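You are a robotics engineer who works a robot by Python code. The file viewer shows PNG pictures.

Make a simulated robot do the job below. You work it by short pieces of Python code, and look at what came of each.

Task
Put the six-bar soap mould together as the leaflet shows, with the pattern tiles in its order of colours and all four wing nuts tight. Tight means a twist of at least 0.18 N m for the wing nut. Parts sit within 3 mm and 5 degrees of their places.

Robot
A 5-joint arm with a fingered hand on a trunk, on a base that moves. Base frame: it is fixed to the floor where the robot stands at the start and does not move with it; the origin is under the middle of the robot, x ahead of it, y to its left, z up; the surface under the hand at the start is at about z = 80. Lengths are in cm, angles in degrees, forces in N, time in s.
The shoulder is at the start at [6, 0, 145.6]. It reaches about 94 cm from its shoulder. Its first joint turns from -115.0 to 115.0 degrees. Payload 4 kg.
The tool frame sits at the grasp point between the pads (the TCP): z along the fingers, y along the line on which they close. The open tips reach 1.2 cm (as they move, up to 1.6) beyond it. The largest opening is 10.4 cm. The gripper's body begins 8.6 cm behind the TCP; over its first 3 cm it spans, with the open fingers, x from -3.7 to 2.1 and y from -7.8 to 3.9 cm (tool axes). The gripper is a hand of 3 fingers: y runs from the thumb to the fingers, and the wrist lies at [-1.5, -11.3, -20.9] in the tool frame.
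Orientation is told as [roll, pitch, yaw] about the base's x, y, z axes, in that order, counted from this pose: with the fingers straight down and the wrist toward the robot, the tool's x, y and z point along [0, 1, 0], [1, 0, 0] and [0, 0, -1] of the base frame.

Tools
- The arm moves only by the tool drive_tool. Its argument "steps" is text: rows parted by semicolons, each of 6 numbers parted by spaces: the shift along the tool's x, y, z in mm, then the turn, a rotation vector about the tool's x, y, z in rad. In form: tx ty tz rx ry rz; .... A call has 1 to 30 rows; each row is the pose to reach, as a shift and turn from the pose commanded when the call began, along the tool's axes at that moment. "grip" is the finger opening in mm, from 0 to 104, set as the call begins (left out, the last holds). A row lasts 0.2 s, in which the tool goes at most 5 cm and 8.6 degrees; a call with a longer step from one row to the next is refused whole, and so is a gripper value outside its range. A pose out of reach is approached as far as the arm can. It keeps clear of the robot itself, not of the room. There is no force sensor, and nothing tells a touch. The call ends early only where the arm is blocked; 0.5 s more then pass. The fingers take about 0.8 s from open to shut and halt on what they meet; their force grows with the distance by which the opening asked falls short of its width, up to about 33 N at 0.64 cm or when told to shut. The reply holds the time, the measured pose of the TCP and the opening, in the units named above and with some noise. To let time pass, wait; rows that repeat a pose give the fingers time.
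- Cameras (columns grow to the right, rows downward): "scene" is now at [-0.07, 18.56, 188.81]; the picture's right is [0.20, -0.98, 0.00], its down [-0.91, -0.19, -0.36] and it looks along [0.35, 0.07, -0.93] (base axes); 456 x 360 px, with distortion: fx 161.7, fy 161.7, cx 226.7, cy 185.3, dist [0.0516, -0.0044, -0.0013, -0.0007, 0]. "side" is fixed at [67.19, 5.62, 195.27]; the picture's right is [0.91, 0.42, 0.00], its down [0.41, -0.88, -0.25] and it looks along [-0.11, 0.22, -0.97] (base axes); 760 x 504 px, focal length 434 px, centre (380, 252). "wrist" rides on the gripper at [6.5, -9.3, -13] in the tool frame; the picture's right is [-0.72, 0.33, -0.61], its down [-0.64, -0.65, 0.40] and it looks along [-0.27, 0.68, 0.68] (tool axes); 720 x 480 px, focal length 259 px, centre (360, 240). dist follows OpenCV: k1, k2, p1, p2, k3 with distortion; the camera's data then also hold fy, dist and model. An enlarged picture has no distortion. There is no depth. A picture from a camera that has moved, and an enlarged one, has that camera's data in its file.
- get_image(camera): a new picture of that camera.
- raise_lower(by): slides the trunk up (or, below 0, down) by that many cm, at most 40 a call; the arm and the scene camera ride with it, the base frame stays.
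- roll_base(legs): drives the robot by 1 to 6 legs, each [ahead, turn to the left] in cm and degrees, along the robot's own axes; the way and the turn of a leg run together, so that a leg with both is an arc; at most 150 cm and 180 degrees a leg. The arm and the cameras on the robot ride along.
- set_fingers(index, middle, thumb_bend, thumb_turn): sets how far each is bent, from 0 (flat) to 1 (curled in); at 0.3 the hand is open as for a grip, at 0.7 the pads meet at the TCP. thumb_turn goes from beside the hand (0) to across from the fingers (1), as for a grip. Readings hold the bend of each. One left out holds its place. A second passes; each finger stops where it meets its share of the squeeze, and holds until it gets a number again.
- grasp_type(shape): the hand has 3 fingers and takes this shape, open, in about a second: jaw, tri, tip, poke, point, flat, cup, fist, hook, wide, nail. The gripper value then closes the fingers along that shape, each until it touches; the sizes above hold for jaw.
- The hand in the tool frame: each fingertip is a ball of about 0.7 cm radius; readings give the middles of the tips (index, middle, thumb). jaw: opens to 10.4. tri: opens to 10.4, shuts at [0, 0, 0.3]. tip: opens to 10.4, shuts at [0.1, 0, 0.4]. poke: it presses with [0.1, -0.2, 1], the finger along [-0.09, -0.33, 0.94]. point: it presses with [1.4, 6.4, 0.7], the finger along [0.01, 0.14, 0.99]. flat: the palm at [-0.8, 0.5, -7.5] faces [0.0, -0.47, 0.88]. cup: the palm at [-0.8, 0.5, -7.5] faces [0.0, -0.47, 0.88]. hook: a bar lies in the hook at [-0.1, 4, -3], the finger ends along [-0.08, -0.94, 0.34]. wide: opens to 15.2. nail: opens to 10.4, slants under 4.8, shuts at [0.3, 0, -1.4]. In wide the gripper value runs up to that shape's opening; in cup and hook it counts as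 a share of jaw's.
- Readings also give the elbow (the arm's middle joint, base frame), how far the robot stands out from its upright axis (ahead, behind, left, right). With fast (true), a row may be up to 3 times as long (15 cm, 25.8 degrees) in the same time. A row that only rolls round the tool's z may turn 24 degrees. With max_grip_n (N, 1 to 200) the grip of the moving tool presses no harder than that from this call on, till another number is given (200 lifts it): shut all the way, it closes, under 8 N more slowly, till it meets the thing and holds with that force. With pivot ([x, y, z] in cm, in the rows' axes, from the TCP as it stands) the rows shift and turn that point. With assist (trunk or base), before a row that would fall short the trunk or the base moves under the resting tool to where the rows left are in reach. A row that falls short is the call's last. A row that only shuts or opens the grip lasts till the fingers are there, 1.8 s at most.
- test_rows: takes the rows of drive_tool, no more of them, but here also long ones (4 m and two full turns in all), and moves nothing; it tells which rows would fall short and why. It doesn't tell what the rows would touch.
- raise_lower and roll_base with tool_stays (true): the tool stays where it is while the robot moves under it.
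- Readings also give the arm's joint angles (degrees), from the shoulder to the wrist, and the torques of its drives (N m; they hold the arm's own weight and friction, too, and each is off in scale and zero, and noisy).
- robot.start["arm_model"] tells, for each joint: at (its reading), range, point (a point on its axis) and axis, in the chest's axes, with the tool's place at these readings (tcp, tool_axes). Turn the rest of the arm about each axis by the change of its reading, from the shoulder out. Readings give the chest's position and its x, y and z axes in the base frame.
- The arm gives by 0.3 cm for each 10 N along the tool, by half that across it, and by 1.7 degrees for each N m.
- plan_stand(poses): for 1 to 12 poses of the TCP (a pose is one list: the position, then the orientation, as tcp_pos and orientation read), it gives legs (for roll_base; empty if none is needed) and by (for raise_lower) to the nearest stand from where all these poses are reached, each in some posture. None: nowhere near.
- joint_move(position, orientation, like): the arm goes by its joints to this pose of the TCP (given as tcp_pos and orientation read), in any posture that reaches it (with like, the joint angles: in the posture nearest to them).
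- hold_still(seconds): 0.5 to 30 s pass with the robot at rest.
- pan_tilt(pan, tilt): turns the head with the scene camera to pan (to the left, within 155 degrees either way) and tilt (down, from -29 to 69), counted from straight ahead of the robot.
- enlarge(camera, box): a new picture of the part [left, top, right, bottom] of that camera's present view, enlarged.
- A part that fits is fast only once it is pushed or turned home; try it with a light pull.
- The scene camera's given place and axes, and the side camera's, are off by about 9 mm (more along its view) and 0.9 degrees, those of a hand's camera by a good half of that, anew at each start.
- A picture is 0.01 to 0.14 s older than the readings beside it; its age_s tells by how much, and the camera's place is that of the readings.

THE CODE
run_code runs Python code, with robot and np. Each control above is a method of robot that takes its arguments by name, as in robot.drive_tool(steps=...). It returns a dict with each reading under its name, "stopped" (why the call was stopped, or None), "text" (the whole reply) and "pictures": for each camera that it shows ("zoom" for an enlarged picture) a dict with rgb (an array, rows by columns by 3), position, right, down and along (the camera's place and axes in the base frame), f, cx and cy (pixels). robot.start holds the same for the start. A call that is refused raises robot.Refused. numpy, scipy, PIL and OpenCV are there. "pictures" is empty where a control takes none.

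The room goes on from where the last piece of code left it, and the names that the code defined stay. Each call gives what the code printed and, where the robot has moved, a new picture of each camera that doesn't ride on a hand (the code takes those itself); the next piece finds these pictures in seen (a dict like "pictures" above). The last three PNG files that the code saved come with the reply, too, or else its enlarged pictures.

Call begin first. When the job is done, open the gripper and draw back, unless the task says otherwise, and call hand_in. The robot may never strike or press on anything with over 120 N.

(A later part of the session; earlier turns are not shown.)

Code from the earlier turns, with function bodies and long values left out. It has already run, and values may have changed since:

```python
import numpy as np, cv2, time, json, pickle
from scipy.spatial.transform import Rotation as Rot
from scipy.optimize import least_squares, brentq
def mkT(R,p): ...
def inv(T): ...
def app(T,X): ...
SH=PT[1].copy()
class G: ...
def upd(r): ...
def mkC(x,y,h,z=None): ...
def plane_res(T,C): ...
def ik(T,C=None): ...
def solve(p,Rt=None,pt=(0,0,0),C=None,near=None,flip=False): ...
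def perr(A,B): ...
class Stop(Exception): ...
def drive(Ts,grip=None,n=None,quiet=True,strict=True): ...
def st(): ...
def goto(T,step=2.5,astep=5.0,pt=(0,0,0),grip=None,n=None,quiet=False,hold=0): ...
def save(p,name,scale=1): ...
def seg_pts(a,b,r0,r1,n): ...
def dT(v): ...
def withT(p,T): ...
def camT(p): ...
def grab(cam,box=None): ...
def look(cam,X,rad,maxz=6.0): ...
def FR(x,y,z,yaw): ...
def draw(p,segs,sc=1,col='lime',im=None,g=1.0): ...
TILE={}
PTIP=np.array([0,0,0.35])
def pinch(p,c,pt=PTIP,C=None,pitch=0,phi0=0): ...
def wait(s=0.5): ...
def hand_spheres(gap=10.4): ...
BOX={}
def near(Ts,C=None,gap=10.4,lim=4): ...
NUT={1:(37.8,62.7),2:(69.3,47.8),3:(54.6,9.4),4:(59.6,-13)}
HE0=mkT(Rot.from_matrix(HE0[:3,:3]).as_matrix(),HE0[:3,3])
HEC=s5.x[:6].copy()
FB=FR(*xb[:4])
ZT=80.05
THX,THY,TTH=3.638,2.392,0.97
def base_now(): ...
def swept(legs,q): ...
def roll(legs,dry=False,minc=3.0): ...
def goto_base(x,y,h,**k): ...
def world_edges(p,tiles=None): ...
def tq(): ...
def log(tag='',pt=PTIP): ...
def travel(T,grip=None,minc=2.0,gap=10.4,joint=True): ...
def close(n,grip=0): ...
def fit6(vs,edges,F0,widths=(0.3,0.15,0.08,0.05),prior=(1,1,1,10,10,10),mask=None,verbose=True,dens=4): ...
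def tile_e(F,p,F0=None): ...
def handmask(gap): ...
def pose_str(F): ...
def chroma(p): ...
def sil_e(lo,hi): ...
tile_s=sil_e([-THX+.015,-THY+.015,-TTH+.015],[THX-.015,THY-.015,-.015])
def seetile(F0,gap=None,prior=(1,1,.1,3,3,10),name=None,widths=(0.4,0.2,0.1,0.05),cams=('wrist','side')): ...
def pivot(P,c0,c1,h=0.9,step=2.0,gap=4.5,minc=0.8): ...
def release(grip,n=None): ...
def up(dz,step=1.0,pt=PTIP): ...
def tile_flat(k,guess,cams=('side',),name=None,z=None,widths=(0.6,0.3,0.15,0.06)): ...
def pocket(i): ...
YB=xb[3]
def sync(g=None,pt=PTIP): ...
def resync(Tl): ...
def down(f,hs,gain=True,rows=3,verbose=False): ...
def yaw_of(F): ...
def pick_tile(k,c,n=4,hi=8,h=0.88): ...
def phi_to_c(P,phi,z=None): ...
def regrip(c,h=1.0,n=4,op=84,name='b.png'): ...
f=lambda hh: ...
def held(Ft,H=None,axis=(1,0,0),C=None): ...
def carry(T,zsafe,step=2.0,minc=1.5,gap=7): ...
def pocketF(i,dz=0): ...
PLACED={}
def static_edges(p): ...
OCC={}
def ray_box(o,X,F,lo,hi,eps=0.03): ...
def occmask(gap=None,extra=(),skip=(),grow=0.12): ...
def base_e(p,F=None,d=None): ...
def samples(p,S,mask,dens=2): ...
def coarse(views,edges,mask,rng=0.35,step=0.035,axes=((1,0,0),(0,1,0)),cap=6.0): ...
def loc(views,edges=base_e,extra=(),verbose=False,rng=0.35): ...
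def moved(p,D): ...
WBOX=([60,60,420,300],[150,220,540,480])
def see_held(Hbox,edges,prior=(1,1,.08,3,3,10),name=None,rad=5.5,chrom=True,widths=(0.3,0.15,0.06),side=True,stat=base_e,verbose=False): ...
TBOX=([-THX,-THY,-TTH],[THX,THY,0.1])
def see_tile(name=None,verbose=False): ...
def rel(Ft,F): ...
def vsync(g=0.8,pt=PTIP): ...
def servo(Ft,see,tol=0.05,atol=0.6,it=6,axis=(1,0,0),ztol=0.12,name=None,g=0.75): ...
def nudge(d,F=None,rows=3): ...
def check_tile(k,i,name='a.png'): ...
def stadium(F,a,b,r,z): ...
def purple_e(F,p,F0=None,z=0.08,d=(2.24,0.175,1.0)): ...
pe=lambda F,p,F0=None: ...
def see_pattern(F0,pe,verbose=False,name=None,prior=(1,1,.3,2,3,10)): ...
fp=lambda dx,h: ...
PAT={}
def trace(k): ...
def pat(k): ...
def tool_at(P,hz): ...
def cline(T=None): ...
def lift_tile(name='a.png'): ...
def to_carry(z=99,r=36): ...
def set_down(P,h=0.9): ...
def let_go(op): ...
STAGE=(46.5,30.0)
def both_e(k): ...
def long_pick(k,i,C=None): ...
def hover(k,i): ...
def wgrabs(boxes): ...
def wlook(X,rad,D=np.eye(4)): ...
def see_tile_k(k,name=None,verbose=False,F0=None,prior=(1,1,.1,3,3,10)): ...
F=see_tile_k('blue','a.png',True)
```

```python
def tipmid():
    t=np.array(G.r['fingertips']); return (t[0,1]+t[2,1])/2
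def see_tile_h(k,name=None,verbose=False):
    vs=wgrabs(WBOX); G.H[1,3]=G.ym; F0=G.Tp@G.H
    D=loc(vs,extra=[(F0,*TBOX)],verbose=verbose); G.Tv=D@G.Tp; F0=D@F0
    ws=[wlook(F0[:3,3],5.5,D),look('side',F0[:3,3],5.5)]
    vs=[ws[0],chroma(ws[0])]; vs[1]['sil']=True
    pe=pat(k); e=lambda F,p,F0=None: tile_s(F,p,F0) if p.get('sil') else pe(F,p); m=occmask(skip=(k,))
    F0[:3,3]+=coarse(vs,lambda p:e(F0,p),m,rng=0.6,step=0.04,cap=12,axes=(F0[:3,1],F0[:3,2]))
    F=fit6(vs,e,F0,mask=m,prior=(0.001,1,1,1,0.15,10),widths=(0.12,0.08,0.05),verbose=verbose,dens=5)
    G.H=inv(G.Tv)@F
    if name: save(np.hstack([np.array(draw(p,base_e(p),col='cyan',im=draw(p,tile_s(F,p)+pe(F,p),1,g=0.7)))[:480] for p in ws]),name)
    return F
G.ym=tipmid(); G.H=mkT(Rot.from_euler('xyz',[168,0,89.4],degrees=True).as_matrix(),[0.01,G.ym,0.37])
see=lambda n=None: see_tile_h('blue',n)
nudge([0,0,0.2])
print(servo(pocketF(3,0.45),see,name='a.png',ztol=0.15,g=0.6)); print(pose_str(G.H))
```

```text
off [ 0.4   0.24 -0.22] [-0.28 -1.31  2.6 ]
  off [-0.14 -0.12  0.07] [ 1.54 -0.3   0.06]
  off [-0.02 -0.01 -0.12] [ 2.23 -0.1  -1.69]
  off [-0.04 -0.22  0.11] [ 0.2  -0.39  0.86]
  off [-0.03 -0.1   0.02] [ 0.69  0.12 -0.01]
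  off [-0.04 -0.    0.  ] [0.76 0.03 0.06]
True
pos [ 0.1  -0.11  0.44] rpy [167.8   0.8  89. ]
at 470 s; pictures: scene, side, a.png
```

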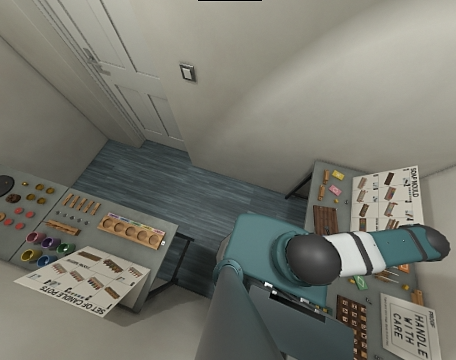

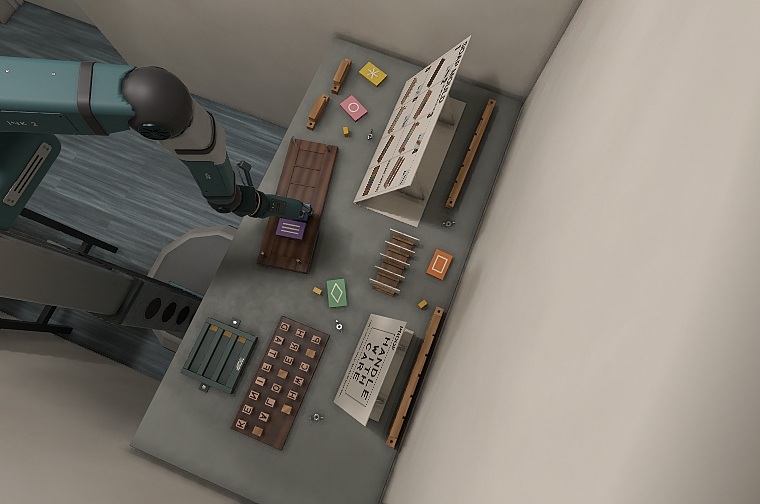

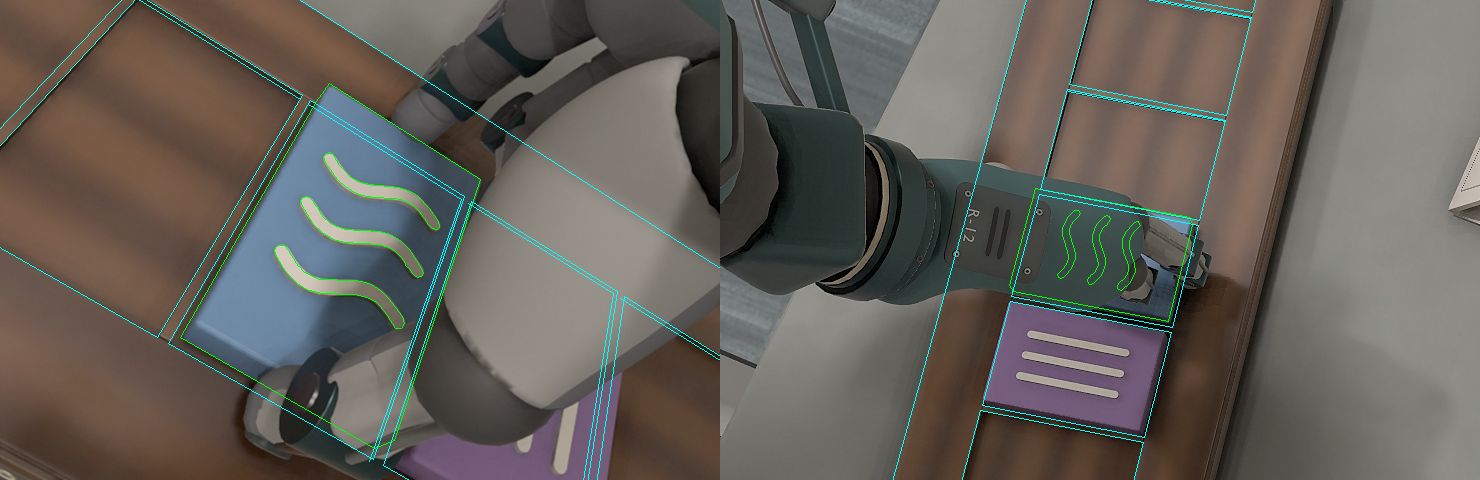

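```python
def lower_tile(k,i,see):
    t0=tq(); 
    for n in range(7):
        F=see('a.png'); p_,a_=rel(pocketF(i),F); print(n,p_,a_,'dtq',tq()-t0,'vis-read',perr(G.Tp,G.Tv)[0])
        if p_[2]<0.1 or tq()[3]-t0[3]>0.22: break
        dz=-0.12 if np.abs(p_[:2]).max()<0.1 else 0
        nudge([-0.5*p_[0],-0.5*p_[1],dz])
    return F
F=lower_tile('blue',3,see)
```

```text
0 [-0.04 -0.    0.45] [ 0.7  -0.03  0.07] dtq [0. 0. 0. 0. 0.] vis-read [0.02 0.04 0.09]
1 [-0.    0.01  0.23] [ 0.88 -0.17  0.06] dtq [ 0.61 -0.3   0.47  0.01  0.03] vis-read [0.14 0.02 0.05]
2 [-0.03  0.01  0.21] [ 0.7   0.01 -0.16] dtq [ 0.38 -0.33  0.37  0.04  0.  ] vis-read [ 0.1   0.01 -0.01]
3 [-0.12  0.07  0.14] [ 0.81  0.   -0.36] dtq [ 0.63  0.52  0.55  0.14 -0.01] vis-read [ 0.07 -0.01  0.07]
4 [-0.   -0.02  0.13] [ 0.48 -0.04 -0.32] dtq [ 0.25 -0.31 -0.38  0.16  0.05] vis-read [ 0.04 -0.01  0.01]
5 [ 0.02 -0.04  0.09] [ 0.6  -0.28 -0.2 ] dtq [ 0.41  1.03  0.45  0.29 -0.05] vis-read [-0.03  0.12 -0.  ]
at 474 s; pictures: scene, side, a.png
```

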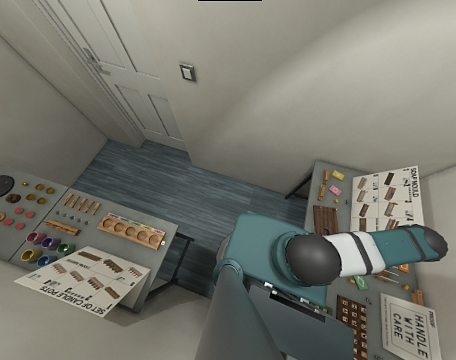

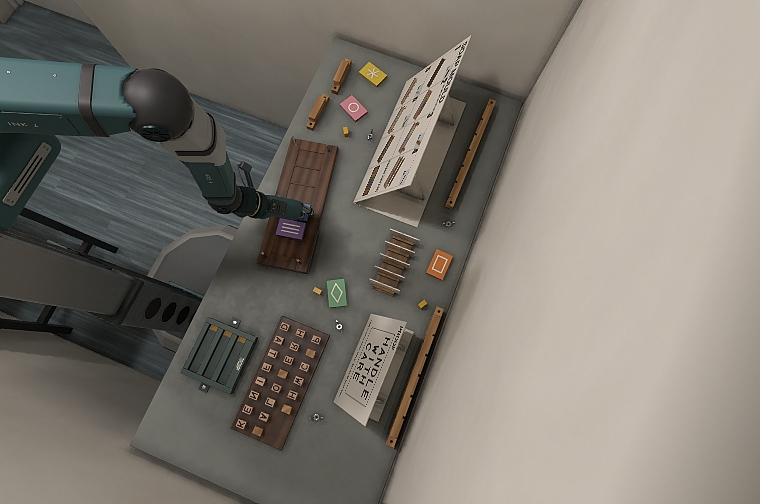

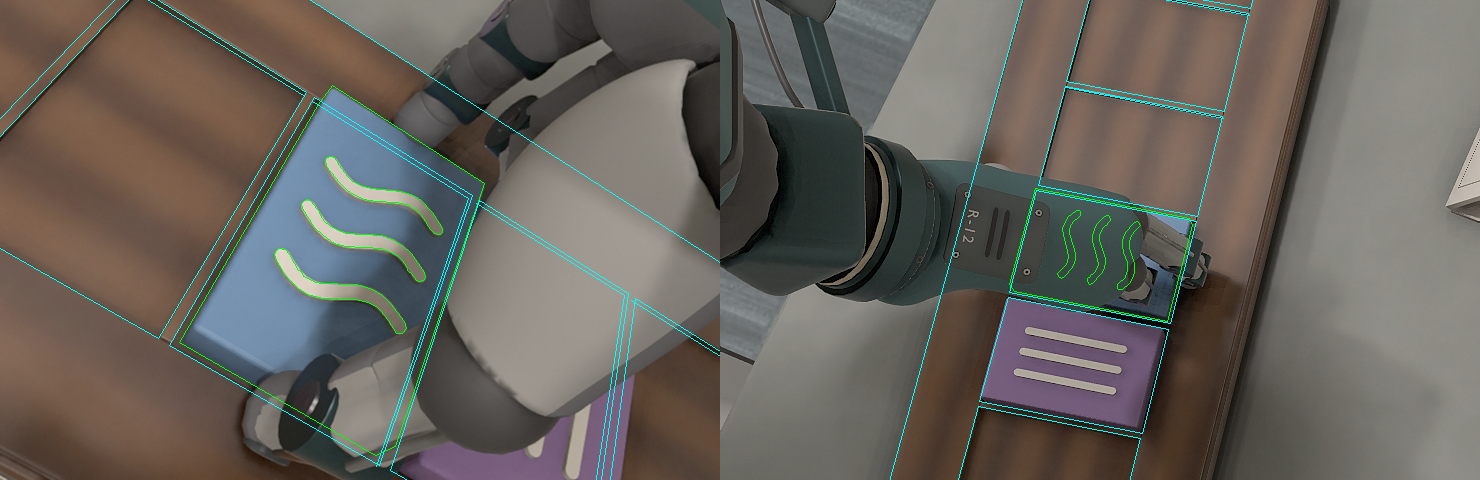

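```python
def finish_tile(k,i):
    drive([G.Tc]*2,n=1.5); release(83); log('open'); up(1.6,0.5); up(7,2)
    F=see_tile_k(k,'a.png',F0=pocketF(i),prior=(1,1,.3,3,3,10)); print(k,'seat',*rel(pocketF(i),F))
    TILE[k]=np.array([*F[:3,3],yaw_of(F)]); OCC[k]=(F,*TBOX); PLACED[k]=F
    return F
finish_tile('blue',3);
```

```text
open pt [29.73 32.11 82.92] err [-0.2  -0.11  0.04] [-0.08  0.03  0.08] gap 8.32 tq [ -0.78 -12.54  -0.36  -0.52   0.07] tips [ 0.    4.89  0.48 -0.96 -0.41 -4.73 -0.04 -4.78  0.34]
blue seat [-0.   -0.08  0.04] [ 0.53 -0.88 -0.17]
at 479 s; pictures: scene, side, a.png
```

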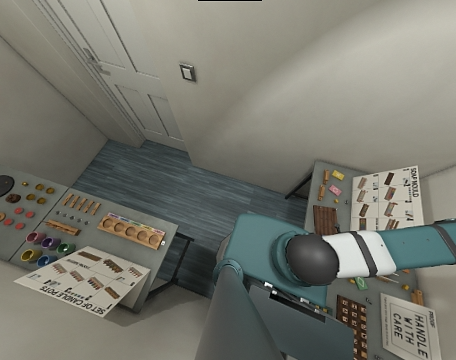

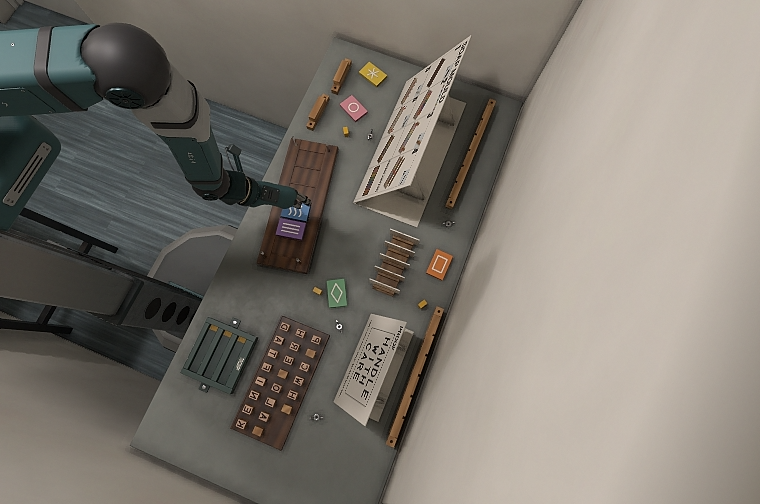

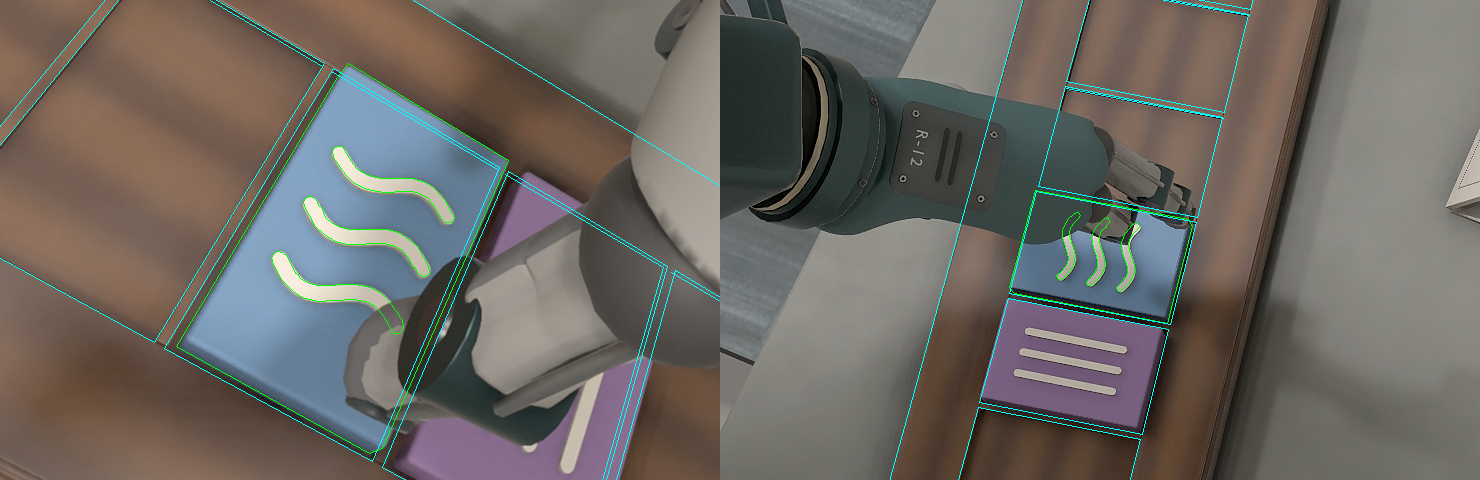

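```python
_base_e0=base_e
def base_e(p,F=None,d=None):
    S=_base_e0(p,F,d)
    for k,Fk in PLACED.items():
        if k in PAT: S+=pat(k)(Fk,p)
    return S
_loc0=loc
def loc(views,edges=None,extra=(),verbose=False,rng=0.4): return _loc0(views,base_e if edges is None else edges,extra,verbose,rng)
def trunk(z):
    by=z-G.C[2,3]
    if abs(by)<0.5: return
    T=G.Tc.copy(); T[2,3]+=by; C=G.C.copy(); C[2,3]+=by; nr=near([T],C=C,gap=G.r['finger_gap'],lim=3)
    if nr: raise Stop('trunk move too tight %s'%nr)
    Tl=inv(G.C)@G.Tc; r=upd(robot.raise_lower(by=round(float(by),2))); wait(0.5); resync(Tl)
    if r['stopped']: raise Stop(r['stopped'])
def ahead_for(Ft,axis=(1,0,0),H=None,lean=0.0):
    x,y,h=base_now(); e=np.array([np.cos(np.radians(h)),np.sin(np.radians(h)),0])
    def f(d):
        C=G.C.copy(); C[:3,3]+=e*d
        return plane_res(Ft@dT(np.r_[0,0,0,np.array(axis)*lean])@inv(G.H if H is None else H),C)
    ds=np.arange(-70,71,2.); v=np.array([f(d) for d in ds]); ii=np.where(v[:-1]*v[1:]<0)[0]
    return float(min((brentq(f,ds[i],ds[i+1]) for i in ii),key=abs))
travel(solve([35,18,107])); trunk(136); st()
C=mkC(-8,48,50); g=TILE['green']
T=pinch([g[0],g[1],ZT+0.9],g[3]-180,C=C); print(G.phi,ik(T,C),near([T],C=C,gap=9))
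roll([[46,0],[0,-42]])
pick_tile('green',g[3]-180); TILE['green'][3]-=180; G.H=G.H@FR(0,0,0,180)
lift_tile('b.png'); print(pose_str(G.H),tipmid())
```

```text
tcp [34.97 17.9  96.96] ori [-0.1  0.2 11.5] err [0. 0. 0.] [ 0. -0. -0.] gap 8.32 q [ 80.9  53.3 129.8 -39.9  -0.1] cz 136.19
17.58070676033877 [ 86.13  90.83  66.22 -17.46  27.77] {'studFR': 3.6, 'type': 3.5, 'nut3': 0.0, 'table': -0.2}
legs [[46, 0], [0, -42]] base margins {'right': np.float64(6.9), 'left': np.float64(5.2), 'table': np.float64(9.6), 't2': np.float64(18.5), 'leg': np.float64(9.2)} q1 81 arm {'leaf': 7.4}
base [-8.31 48.21 50.1 ]
tcp [32.79 32.26 96.93] ori [  0.    0.1 -30.6] err [0. 0. 0.] [ 0. -0. -0.] gap 8.32 q [ 81.   53.3 129.8 -39.9  -0.2] cz 136.29
phi 17.7 {'nut3': 0.0, 'table': -0.1}
Traceback (most recent call last):
  File "code63", line 27, in <module>
    pick_tile('green',g[3]-180); TILE['green'][3]-=180; G.H=G.H@FR(0,0,0,180)
    ~~~~~~~~~^^^^^^^^^^^^^^^^^^
Stop: pick too tight
at 489 s; pictures: scene, side
```

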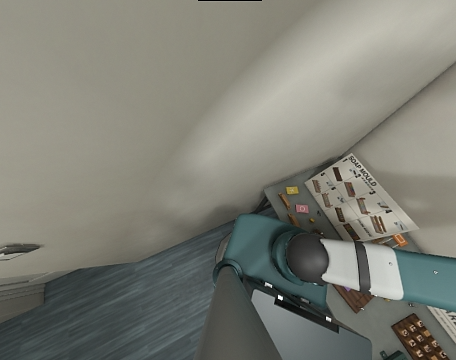

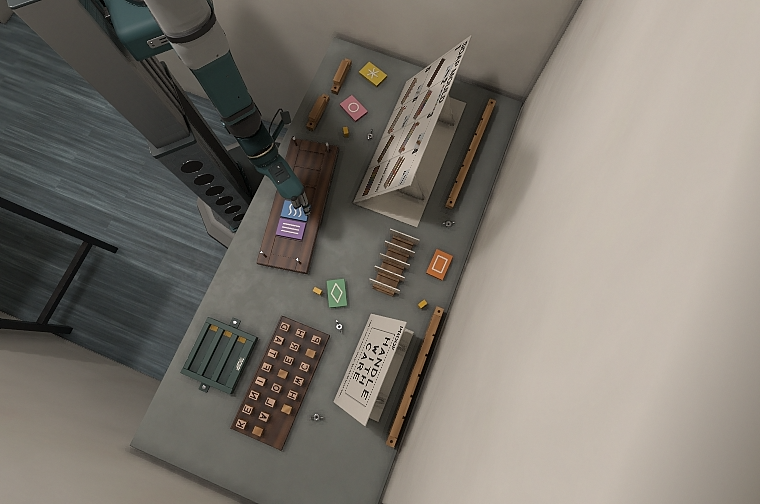

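```python
NUTY={1:100,2:30,3:-40,4:27}; NUT[3]=(54.42,9.35)
for k,(x,y) in NUT.items():
    BOX['nut%d'%k]=(FR(x,y,ZT,NUTY[k]),[-1.8,-.3,0],[1.8,.3,1.7]); BOX['hub%d'%k]=(FR(x,y,ZT,0),[-.8,-.8,0],[.8,.8,.9])
G.shape='tip'
_hs=hand_spheres
def hand_spheres(gap=10.4):
    P,R=_hs(gap)
    if G.shape in('tip','nail'):
        h=gap/2+0.7; keep=~((np.abs(P[:,0]+1.1)<1e-6)&(P[:,1]>0)&(P[:,2]>-7.7)); P=P[keep].copy(); R=R[keep]
        P[np.abs(P[:,0]-0.6)<1e-6,0]=0.2
        S=seg_pts([-1.1,3.4,-7.6],[-1.1,3.5,-3.3],1,1,3)+seg_pts([-1.1,3.5,-3.3],[-1.0,0.5,-3.3],0.95,0.9,3)+[(np.array([-0.9,-0.4,-5.]),0.75)]
        P=np.vstack([P,[s[0] for s in S]]); R=np.r_[R,[s[1] for s in S]]
    return P,R
def pick_tile(k,c,n=4,hi=8,h=0.9,extra=1.7):
    g=TILE[k]; long_=abs(np.cos(np.radians(c-g[3])))>0.7; w=7.3 if long_ else 4.8
    op=min(w+extra,10.4)
    f=lambda hh: pinch([g[0],g[1],g[2]-TTH+hh],c)
    nr=near([f(h),f(2),f(4)],gap=op,lim=2); print('phi',round(G.phi,1),nr); nr.pop('table',None)
    if nr and min(nr.values())<0.3: raise Stop('pick too tight')
    travel(f(hi),grip=op*10,gap=op,minc=0.8); sync()
    down(f,[5,3,2,1.4]); down(f,[1.05,h],gain=False); log('at tile')
    close(n); log('closed')
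    if abs(G.r['finger_gap']-w+0.5)>0.7: raise Stop('odd gap')
    G.H=inv(G.T)@FR(*g[:4]); G.H[1,3]=G.ym=tipmid(); G.c=c; G.P=g[:2].copy(); G.hz=g[2]-TTH+h
TILE['green'][3]=122.03-180
pick_tile('green',TILE['green'][3],extra=1.2,h=0.95)
lift_tile('b.png'); print(pose_str(G.H),tipmid())
```

```text
phi 17.7 {'nut3': 1.0, 'hub3': 1.9, 'table': 0.3}
at tile pt [49.94 17.04 81.06] err [0.07 0.06 0.03] [ 0.11  0.2  -0.13] gap 8.46 tq [ -1.48 -16.46  -4.06  -0.56   0.  ] tips [ 0.05  5.    0.42 -0.89 -0.48 -4.73  0.   -5.02  0.33]
closed pt [49.93 17.04 81.05] err [0.06 0.06 0.02] [ 0.2   0.25 -0.13] gap 6.72 tq [ -1.31 -16.55  -4.    -0.54   0.01] tips [ 0.02  4.34  0.44 -0.99 -0.38 -5.34  0.01 -4.08  0.27]
n 77 med 0.0084 inl 0.96
lifted pos [49.82 17.06 82.99] rpy [ -0.1  -1.4 -57.8] gap 6.72
pos [-0.19  0.08  0.52] rpy [162.2   1.5  89.4] 0.1299999999999999
at 500 s; pictures: scene, side, b.png
```

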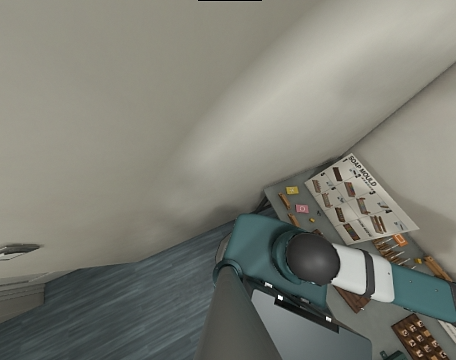

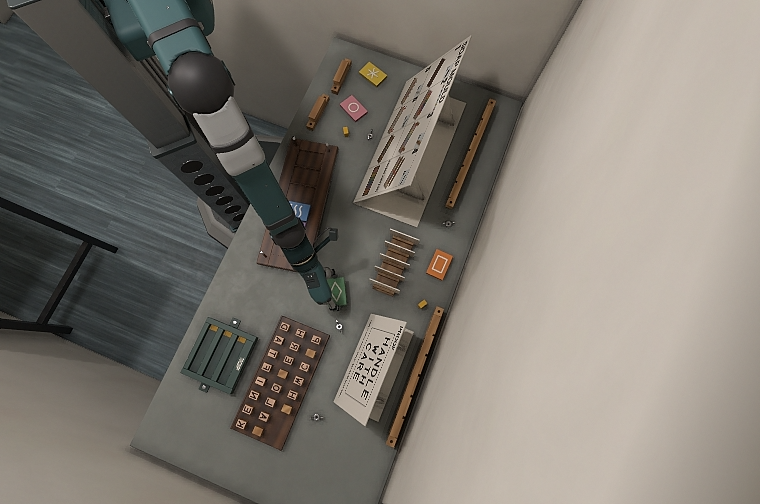

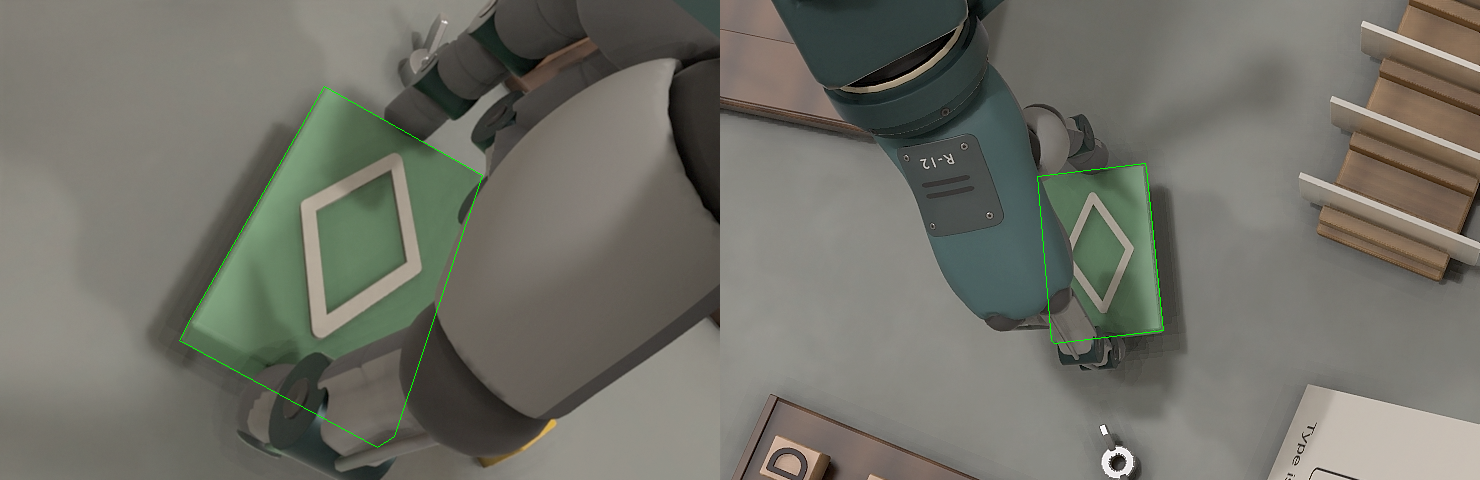

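```python
def hover(k,i):
    T=held(pocketF(i,1.5)); print('lean',G.lean, near([held(pocketF(i))],gap=8.3,lim=1.5))
    if abs(G.lean)>3.5: raise Stop('lean')
    carry(T,88.8,minc=0.8); sync()
    for dz in (3.5,2.2,1.4):
        goto(held(pocketF(i,dz)),pt=PTIP,step=1.5,quiet=True,hold=2); sync()
    see=lambda n=None: see_tile_h(k,n)
    servo(pocketF(i,1.2),see,tol=0.12,atol=1.2,ztol=0.3,it=4,g=0.6)
    goto(held(pocketF(i,0.5)),pt=PTIP,step=0.5,quiet=True,hold=2)
    return servo(pocketF(i,0.5),see,name='a.png',ztol=0.15,g=0.6,it=7,tol=0.06)
to_carry(97,40)
roll([[0,43]])
d=ahead_for(pocketF(2)); print(d); roll([[d,0]])
ok=hover('green',2); print(ok,pose_str(G.H))
```

```text
legs [[0, 43]] base margins {'right': np.float64(53.0), 'left': np.float64(5.1), 'table': np.float64(9.6), 't2': np.float64(32.3), 'leg': np.float64(9.1)} q1 88 arm {}
base [-8.54 48.08 93.2 ]
tcp [30.72 60.71 97.29] ori [ 17.5  -0.1 -16.3] err [0. 0. 0.] [ 0.  0. -0.] gap 6.99 q [ 87.9  55.7 136.2 -52.4  27.7] cz 136.29
-46.065024683358466
legs [[-46.1, 0.0]] base margins {'right': np.float64(6.8), 'left': np.float64(5.2), 'table': np.float64(9.9), 't2': np.float64(18.8), 'leg': np.float64(9.3)} q1 88 arm {}
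base [-5.5  1.4 93.5]
tcp [33.6  14.77 97.36] ori [ 17.6   0.  -16.1] err [0. 0. 0.] [ 0. -0.  0.] gap 6.72 q [ 87.9  55.7 136.2 -52.4  27.7] cz 136.19
lean 0.2604335268073693 {'base': 0.2}
  off [-0.01  0.1   0.36] [1.17 0.02 0.09]
  off [ 0.05  0.06 -0.2 ] [ 2.03 -0.23 -0.01]
  off [ 0.04 -0.04  0.1 ] [2.48 0.19 0.1 ]
True pos [0.   0.13 0.42] rpy [164.5   1.3  89.3]
at 518 s; pictures: scene, side, a.png
```

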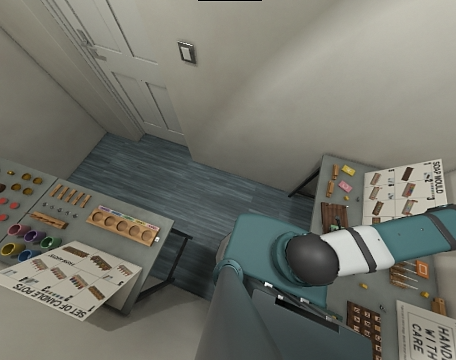

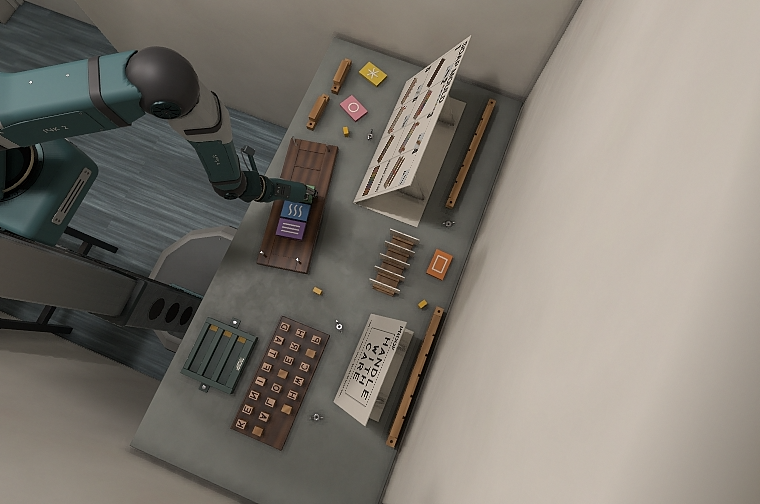

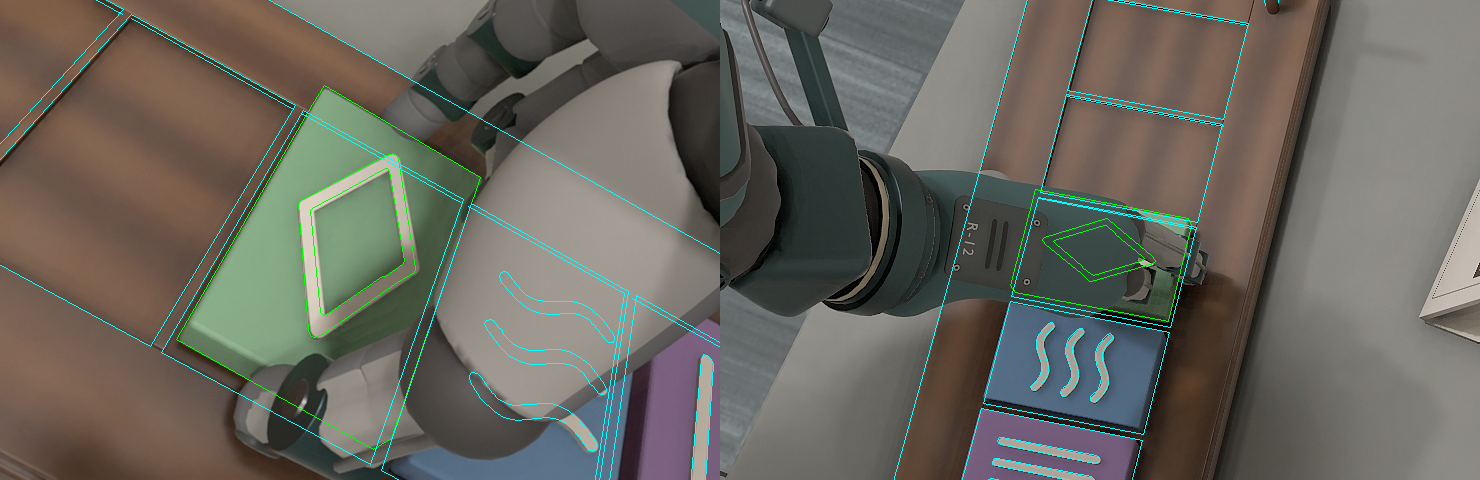

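```python
def lower_tile(k,i):
    see=lambda n=None: see_tile_h(k,n)
    t0=np.mean([(wait(0.5),tq())[1] for _ in range(2)],0)
    for n in range(9):
        F=see('b.png'); p_,a_=rel(pocketF(i),F); print(n,p_,a_,'dtq',tq()-t0)
        if p_[2]<0.1 or tq()[3]-t0[3]>0.25: break
        dz=-0.12 if np.abs(p_[:2]).max()<0.1 else 0
        nudge([-0.5*p_[0],-0.5*p_[1],dz])
    return p_
p_=lower_tile('green',2)
if p_[2]<0.2 and np.abs(p_[:2]).max()<0.13: finish_tile('green',2)
```

```text
0 [ 0.04 -0.04  0.61] [2.64 0.34 0.13] dtq [ 0.26  0.18 -0.24  0.03 -0.01]
1 [ 0.05 -0.03  0.38] [2.76 0.44 0.15] dtq [ 0.54  0.15  0.08  0.01 -0.04]
2 [-0.04 -0.04  0.27] [2.73 0.57 0.15] dtq [ 0.4   0.12 -0.08  0.02  0.04]
3 [-0.01 -0.05  0.16] [2.73 0.46 0.26] dtq [ 0.35  0.79  0.18  0.12 -0.07]
4 [ 0.04 -0.02 -0.06] [ 3.35 -0.11  0.28] dtq [ 0.4   1.88 -0.34  0.43 -0.06]
open pt [28.28 37.33 82.89] err [ 0.01 -0.13 -0.06] [ 0.15 -0.34 -0.04] gap 8.61 tq [ -0.94 -11.36  -0.74   0.01   0.02] tips [-0.01  5.1   0.43 -0.92 -0.37 -4.76  0.02 -4.82  0.31]
green seat [-0.08 -0.05 -0.03] [ 0.39 -1.76 -0.06]
at 527 s; pictures: scene, side, b.png, a.png
```

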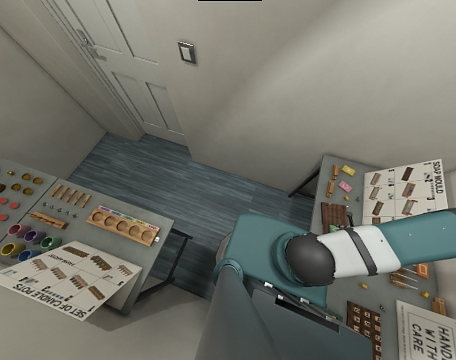

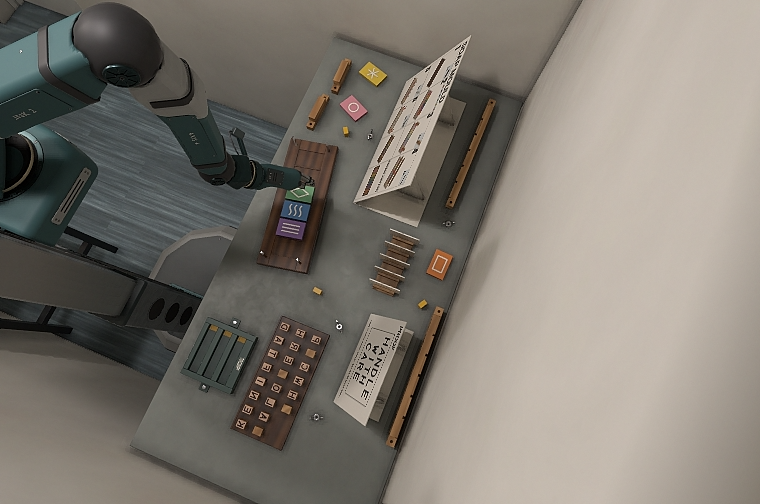

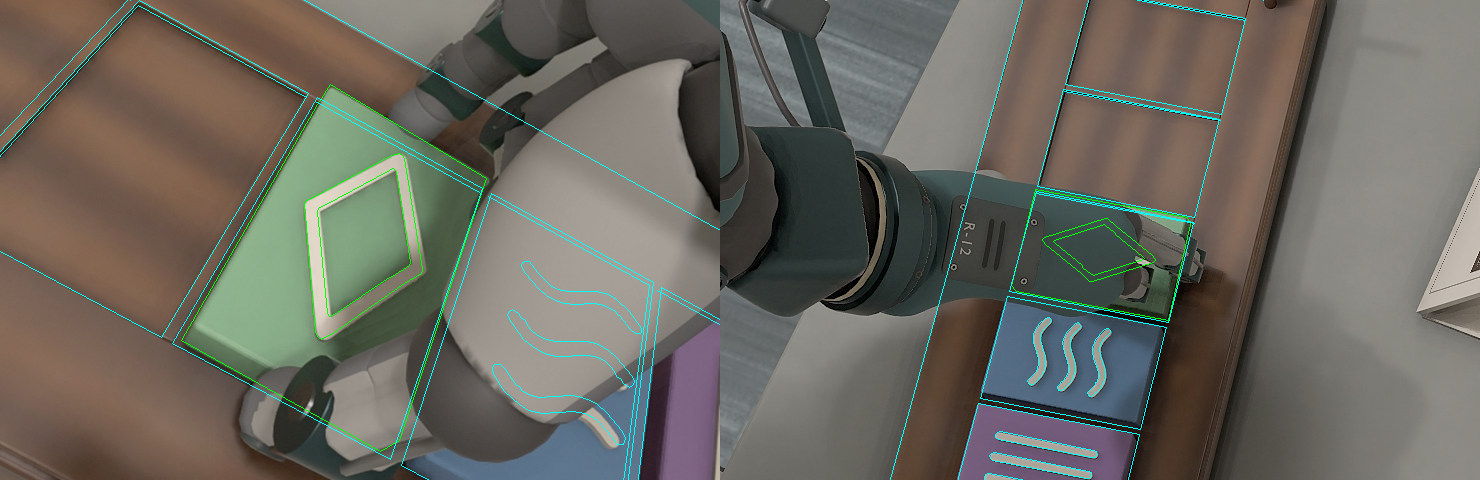

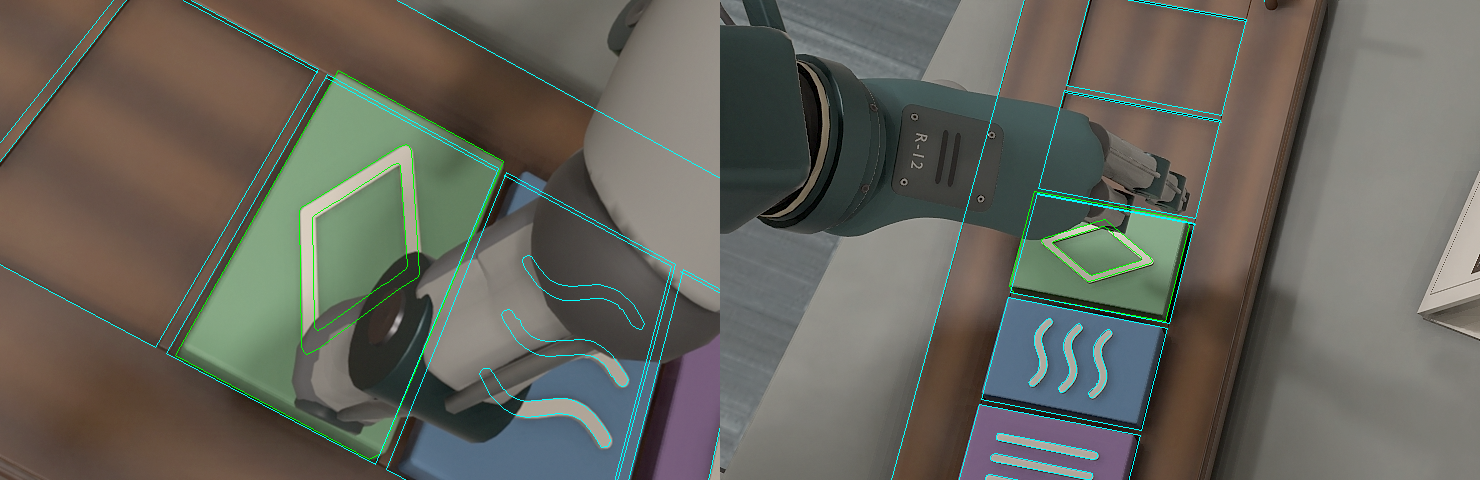

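```python
BOX['y1']=(FR(30.95,60.55,ZT,0),[-1.2,-1.2,0],[1.2,1.2,1.8]); BOX['tiles']=(FB,[-3.7,-15.8,0],[3.7,15.8,1.05])
to_carry(97,40)
roll([[20,0]])
for k in ('pink','yellow'):
    g=TILE[k]; T=pinch([g[0],g[1],ZT+0.9],g[3]+90); print(k,G.phi,ik(T),near([T],gap=6.2))
g=TILE['pink']; TILE['pink'][3]+=180
pick_tile('pink',g[3]-90,extra=1.5)
lift_tile()
carry(tool_at([30,50],ZT+11),ZT+11)
set_down(STAGE)
pivot(G.P,G.c,-42)
F=seetile(FR(*G.P,ZT+TTH,48),name='b.png',prior=(1,1,.1,5,5,10)); print(pose_str(F))
```

```text
legs [[20, 0]] base margins {'right': np.float64(6.1), 'left': np.float64(32.0), 'table': np.float64(9.6), 't2': np.float64(19.2), 'leg': np.float64(9.8)} q1 57 arm {}
base [-6.79 21.71 93.3 ]
tcp [23.45 53.6  97.29] ori [18.   1.5 13.1] err [0. 0. 0.] [-0. -0.  0.] gap 8.32 q [ 57.2  55.3 136.  -50.5  29.2] cz 136.35
pink -14.138130973335489 [ 44.98  83.37  88.7  -31.33 -22.71] {'y1': 3.0, 'table': 0.1}
yellow -14.383613224704835 [ 37.43  91.11  62.27 -12.71 -23.08] {'left': 2.6, 'table': 0.1}
phi -14.1 {'table': 0.2}
at tile pt [29.49 68.52 80.94] err [-0.02  0.02 -0.04] [ 0.02 -0.19  0.  ] gap 6.42 tq [ -1.51 -14.99  -2.53  -0.5    0.04] tips [-0.02  3.95  0.44 -0.92 -0.37 -4.76  0.04 -3.9   0.29]
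closed pt [29.48 68.51 80.96] err [-0.03  0.01 -0.02] [ 0.02 -0.19  0.  ] gap 4.44 tq [ -1.46 -13.9   -2.37  -0.29   0.1 ] tips [ 0.    2.69  0.4  -0.86 -0.45 -4.88 -0.03 -3.11  0.23]
n 92 med 0.0059 inl 0.88
lifted pos [29.52 68.32 82.89] rpy [ -1.6  -0.7 156.1] gap 4.36
down pt [46.39 30.04 80.9 ] err [-0.11  0.04 -0.05] [ 0.06  0.06 -0.  ] gap 4.34 tq [ -1.17 -14.89  -2.53  -0.48   0.1 ] tips [ 0.01  2.61  0.34 -0.86 -0.32 -5.58 -0.01 -3.16  0.27]
phi 39.7 {} pt [46.51 30.09 81.11] err [0.01 0.09 0.16] [ 0.07  0.07 -0.2 ] gap 4.32 tq [ -1.99 -13.36  -1.91  -0.5    0.09] tips [ 0.01  2.61  0.34 -0.86 -0.32 -5.58 -0.16 -3.23  0.33]
n 90 med 0.0047 inl 0.9
pos [46.22 30.3  80.96] rpy [-2.9 -0.5 48.7]
at 560 s; pictures: scene, side, a.png, b.png
```

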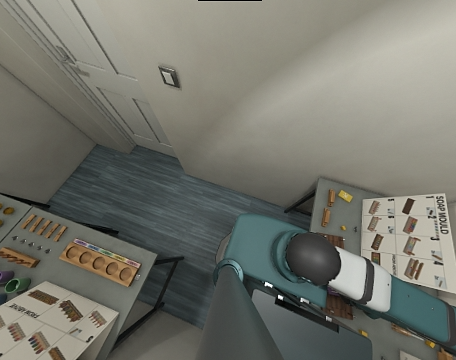

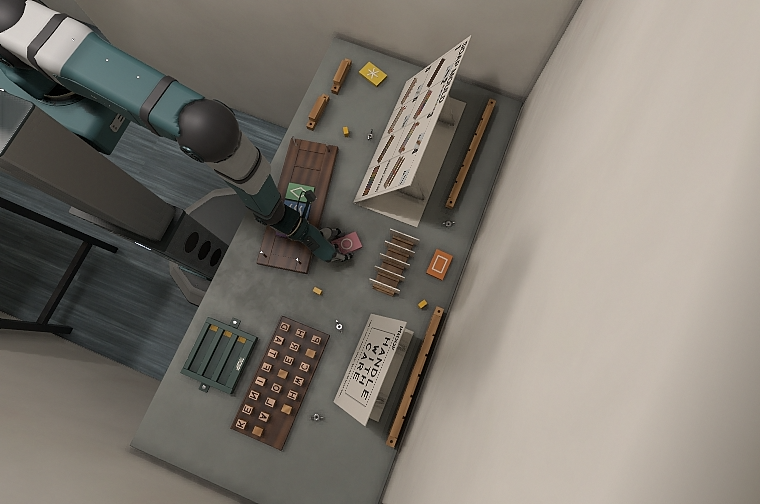

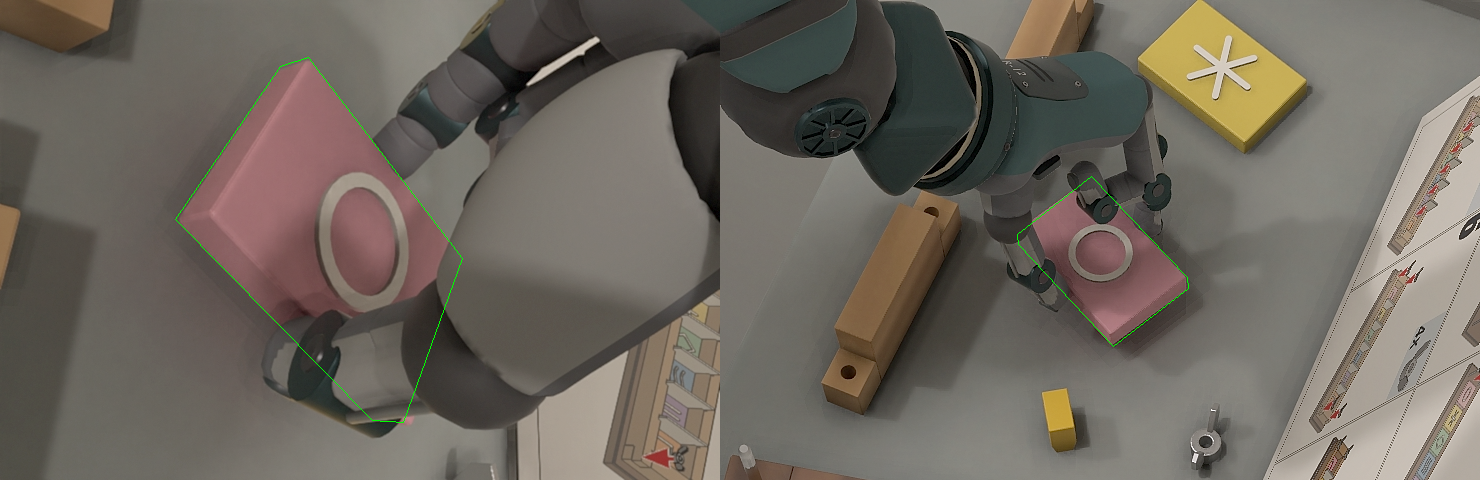

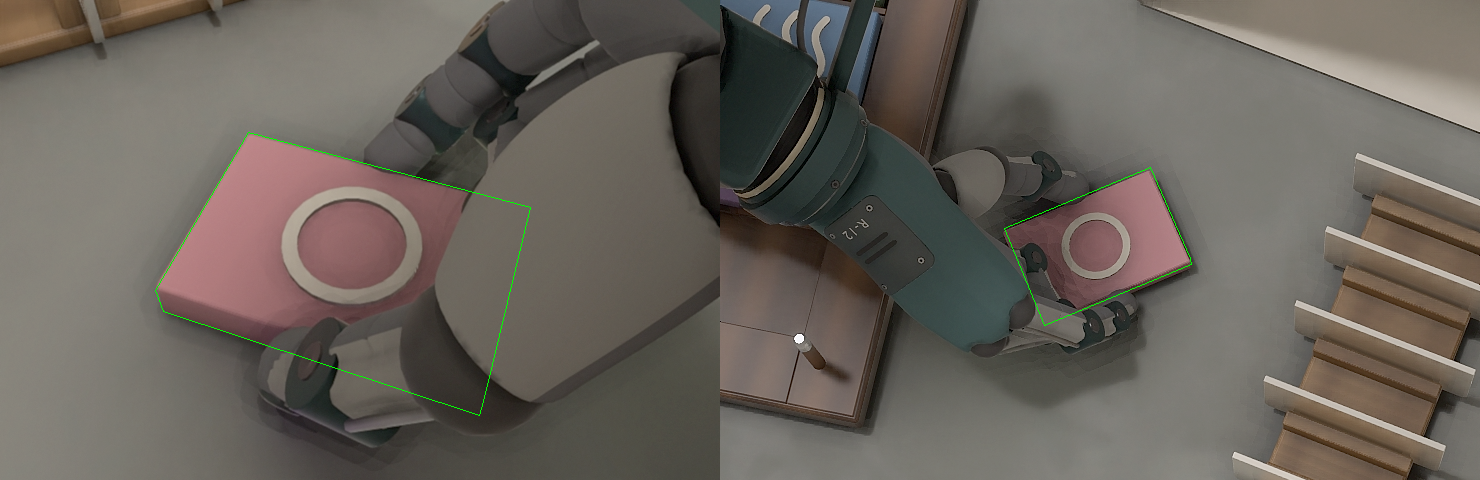

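```python
def ahead_C(d):
    x,y,h=base_now(); C=G.C.copy(); C[:3,3]+=d*np.array([np.cos(np.radians(h)),np.sin(np.radians(h)),0]); return C
def second_half(k,i,guess,d_plan):
    let_go(64); travel(solve([32,32,99]))
    tile_flat(k,guess)
    roll([[-20,0]])
    long_pick(k,i,C=ahead_C(d_plan)); G.ym=tipmid()
    d=ahead_for(pocketF(i)); print('ahead',d)
    if abs(d)>1.5: to_carry(97,40); roll([[d,0]])
    ok=hover(k,i); print(ok,pose_str(G.H)); return ok
second_half('pink',0,[46.22,30.3,48.7],20)
```

```text
n 48 med 0.0055 inl 0.85
pink [46.21 30.17 81.02 48.69]
legs [[-20, 0]] base margins {'right': np.float64(6.5), 'left': np.float64(31.6), 'table': np.float64(9.7), 't2': np.float64(19.1), 'leg': np.float64(10.1)} q1 89 arm {}
base [-5.48  1.26 93.  ]
tcp [33.17 11.86 99.02] ori [0.1 0.  4.1] err [0. 0. 0.] [ 0. -0. -0.] gap 6.76 q [ 89.1  49.3 137.2 -43.6   0.2] cz 136.22
phi -20.0 {'table': 0.1}
at tile pt [46.11 30.24 81.1 ] err [-0.1   0.07  0.15] [ 0.06 -0.08  0.01] gap 9.21 tq [ -1.04 -15.3   -2.71  -0.46   0.16] tips [-0.09  5.2   0.39 -0.93 -0.41 -4.79 -0.13 -5.27  0.3 ]
closed pt [46.12 30.24 81.09] err [-0.09  0.07  0.14] [ 0.06 -0.08  0.01] gap 6.97 tq [ -1.68 -14.89  -2.59  -0.53   0.08] tips [ 0.    3.99  0.37 -0.88 -0.41 -5.39 -0.04 -4.4   0.25]
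phi 10.9 {} pt [45.91 30.24 80.96] err [-0.3   0.06  0.01] [-0.14 -0.02  0.2 ] gap 6.78 tq [ -1.53 -15.    -2.97  -0.45   0.14] tips [ 0.04  4.09  0.41 -0.91 -0.48 -5.58 -0.04 -4.4   0.25]
n 57 med 0.0036 inl 0.89
on table pos [45.84 30.02 81.02] rpy [-0.1 -0.1  7.7]
closed pt [45.62 29.96 80.89] err [-0.22 -0.05 -0.11] [-0.23 -0.03  0.2 ] gap 7.07 tq [ -1.02 -15.01  -2.29  -0.39   0.04] tips [ 0.03  4.22  0.38 -0.94 -0.37 -5.51 -0.01 -4.24  0.31]
n 75 med 0.0049 inl 0.88
n 66 med 0.0074 inl 0.86
lifted pos [45.75 29.83 82.9 ] rpy [ 1.7 -2.7  8.2]
H pos [-0.23 -0.11  0.44] rpy [171.    2.5  88.4]
ahead 22.380474133373653
legs [[22.4, 0.0]] base margins {'right': np.float64(6.0), 'left': np.float64(29.7), 'table': np.float64(9.4), 't2': np.float64(19.3), 'leg': np.float64(9.6)} q1 73 arm {}
base [-6.78 23.76 93.4 ]
tcp [29.48 46.35 97.43] ori [10.8  0.3  6.4] err [0. 0. 0.] [-0. -0.  0.] gap 7.07 q [ 73.2  53.6 135.2 -46.8  17.6] cz 136.28
lean -0.2502129708106434 {'base': -0.0, 'tiles': 0.3}
  off [0.15 0.03 0.41] [ 0.81  0.24 -0.1 ]
  off [ 0.09 -0.08 -0.  ] [ 1.57  0.02 -0.2 ]
  off [ 0.01 -0.08  0.14] [ 0.57  0.32 -0.22]
  off [ 0.09 -0.11 -0.11] [ 0.29 -0.21 -0.28]
  off [ 0.1   0.01 -0.02] [-0.42 -0.07 -0.  ]
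  off [-0.06  0.03  0.17] [-0.67  0.54  0.05]
  off [-0.04  0.03  0.14] [-0.6   0.15  0.11]
True pos [-0.12 -0.01  0.22] rpy [170.8   0.9  89. ]
at 604 s; pictures: scene, side, b.png, a.png
```

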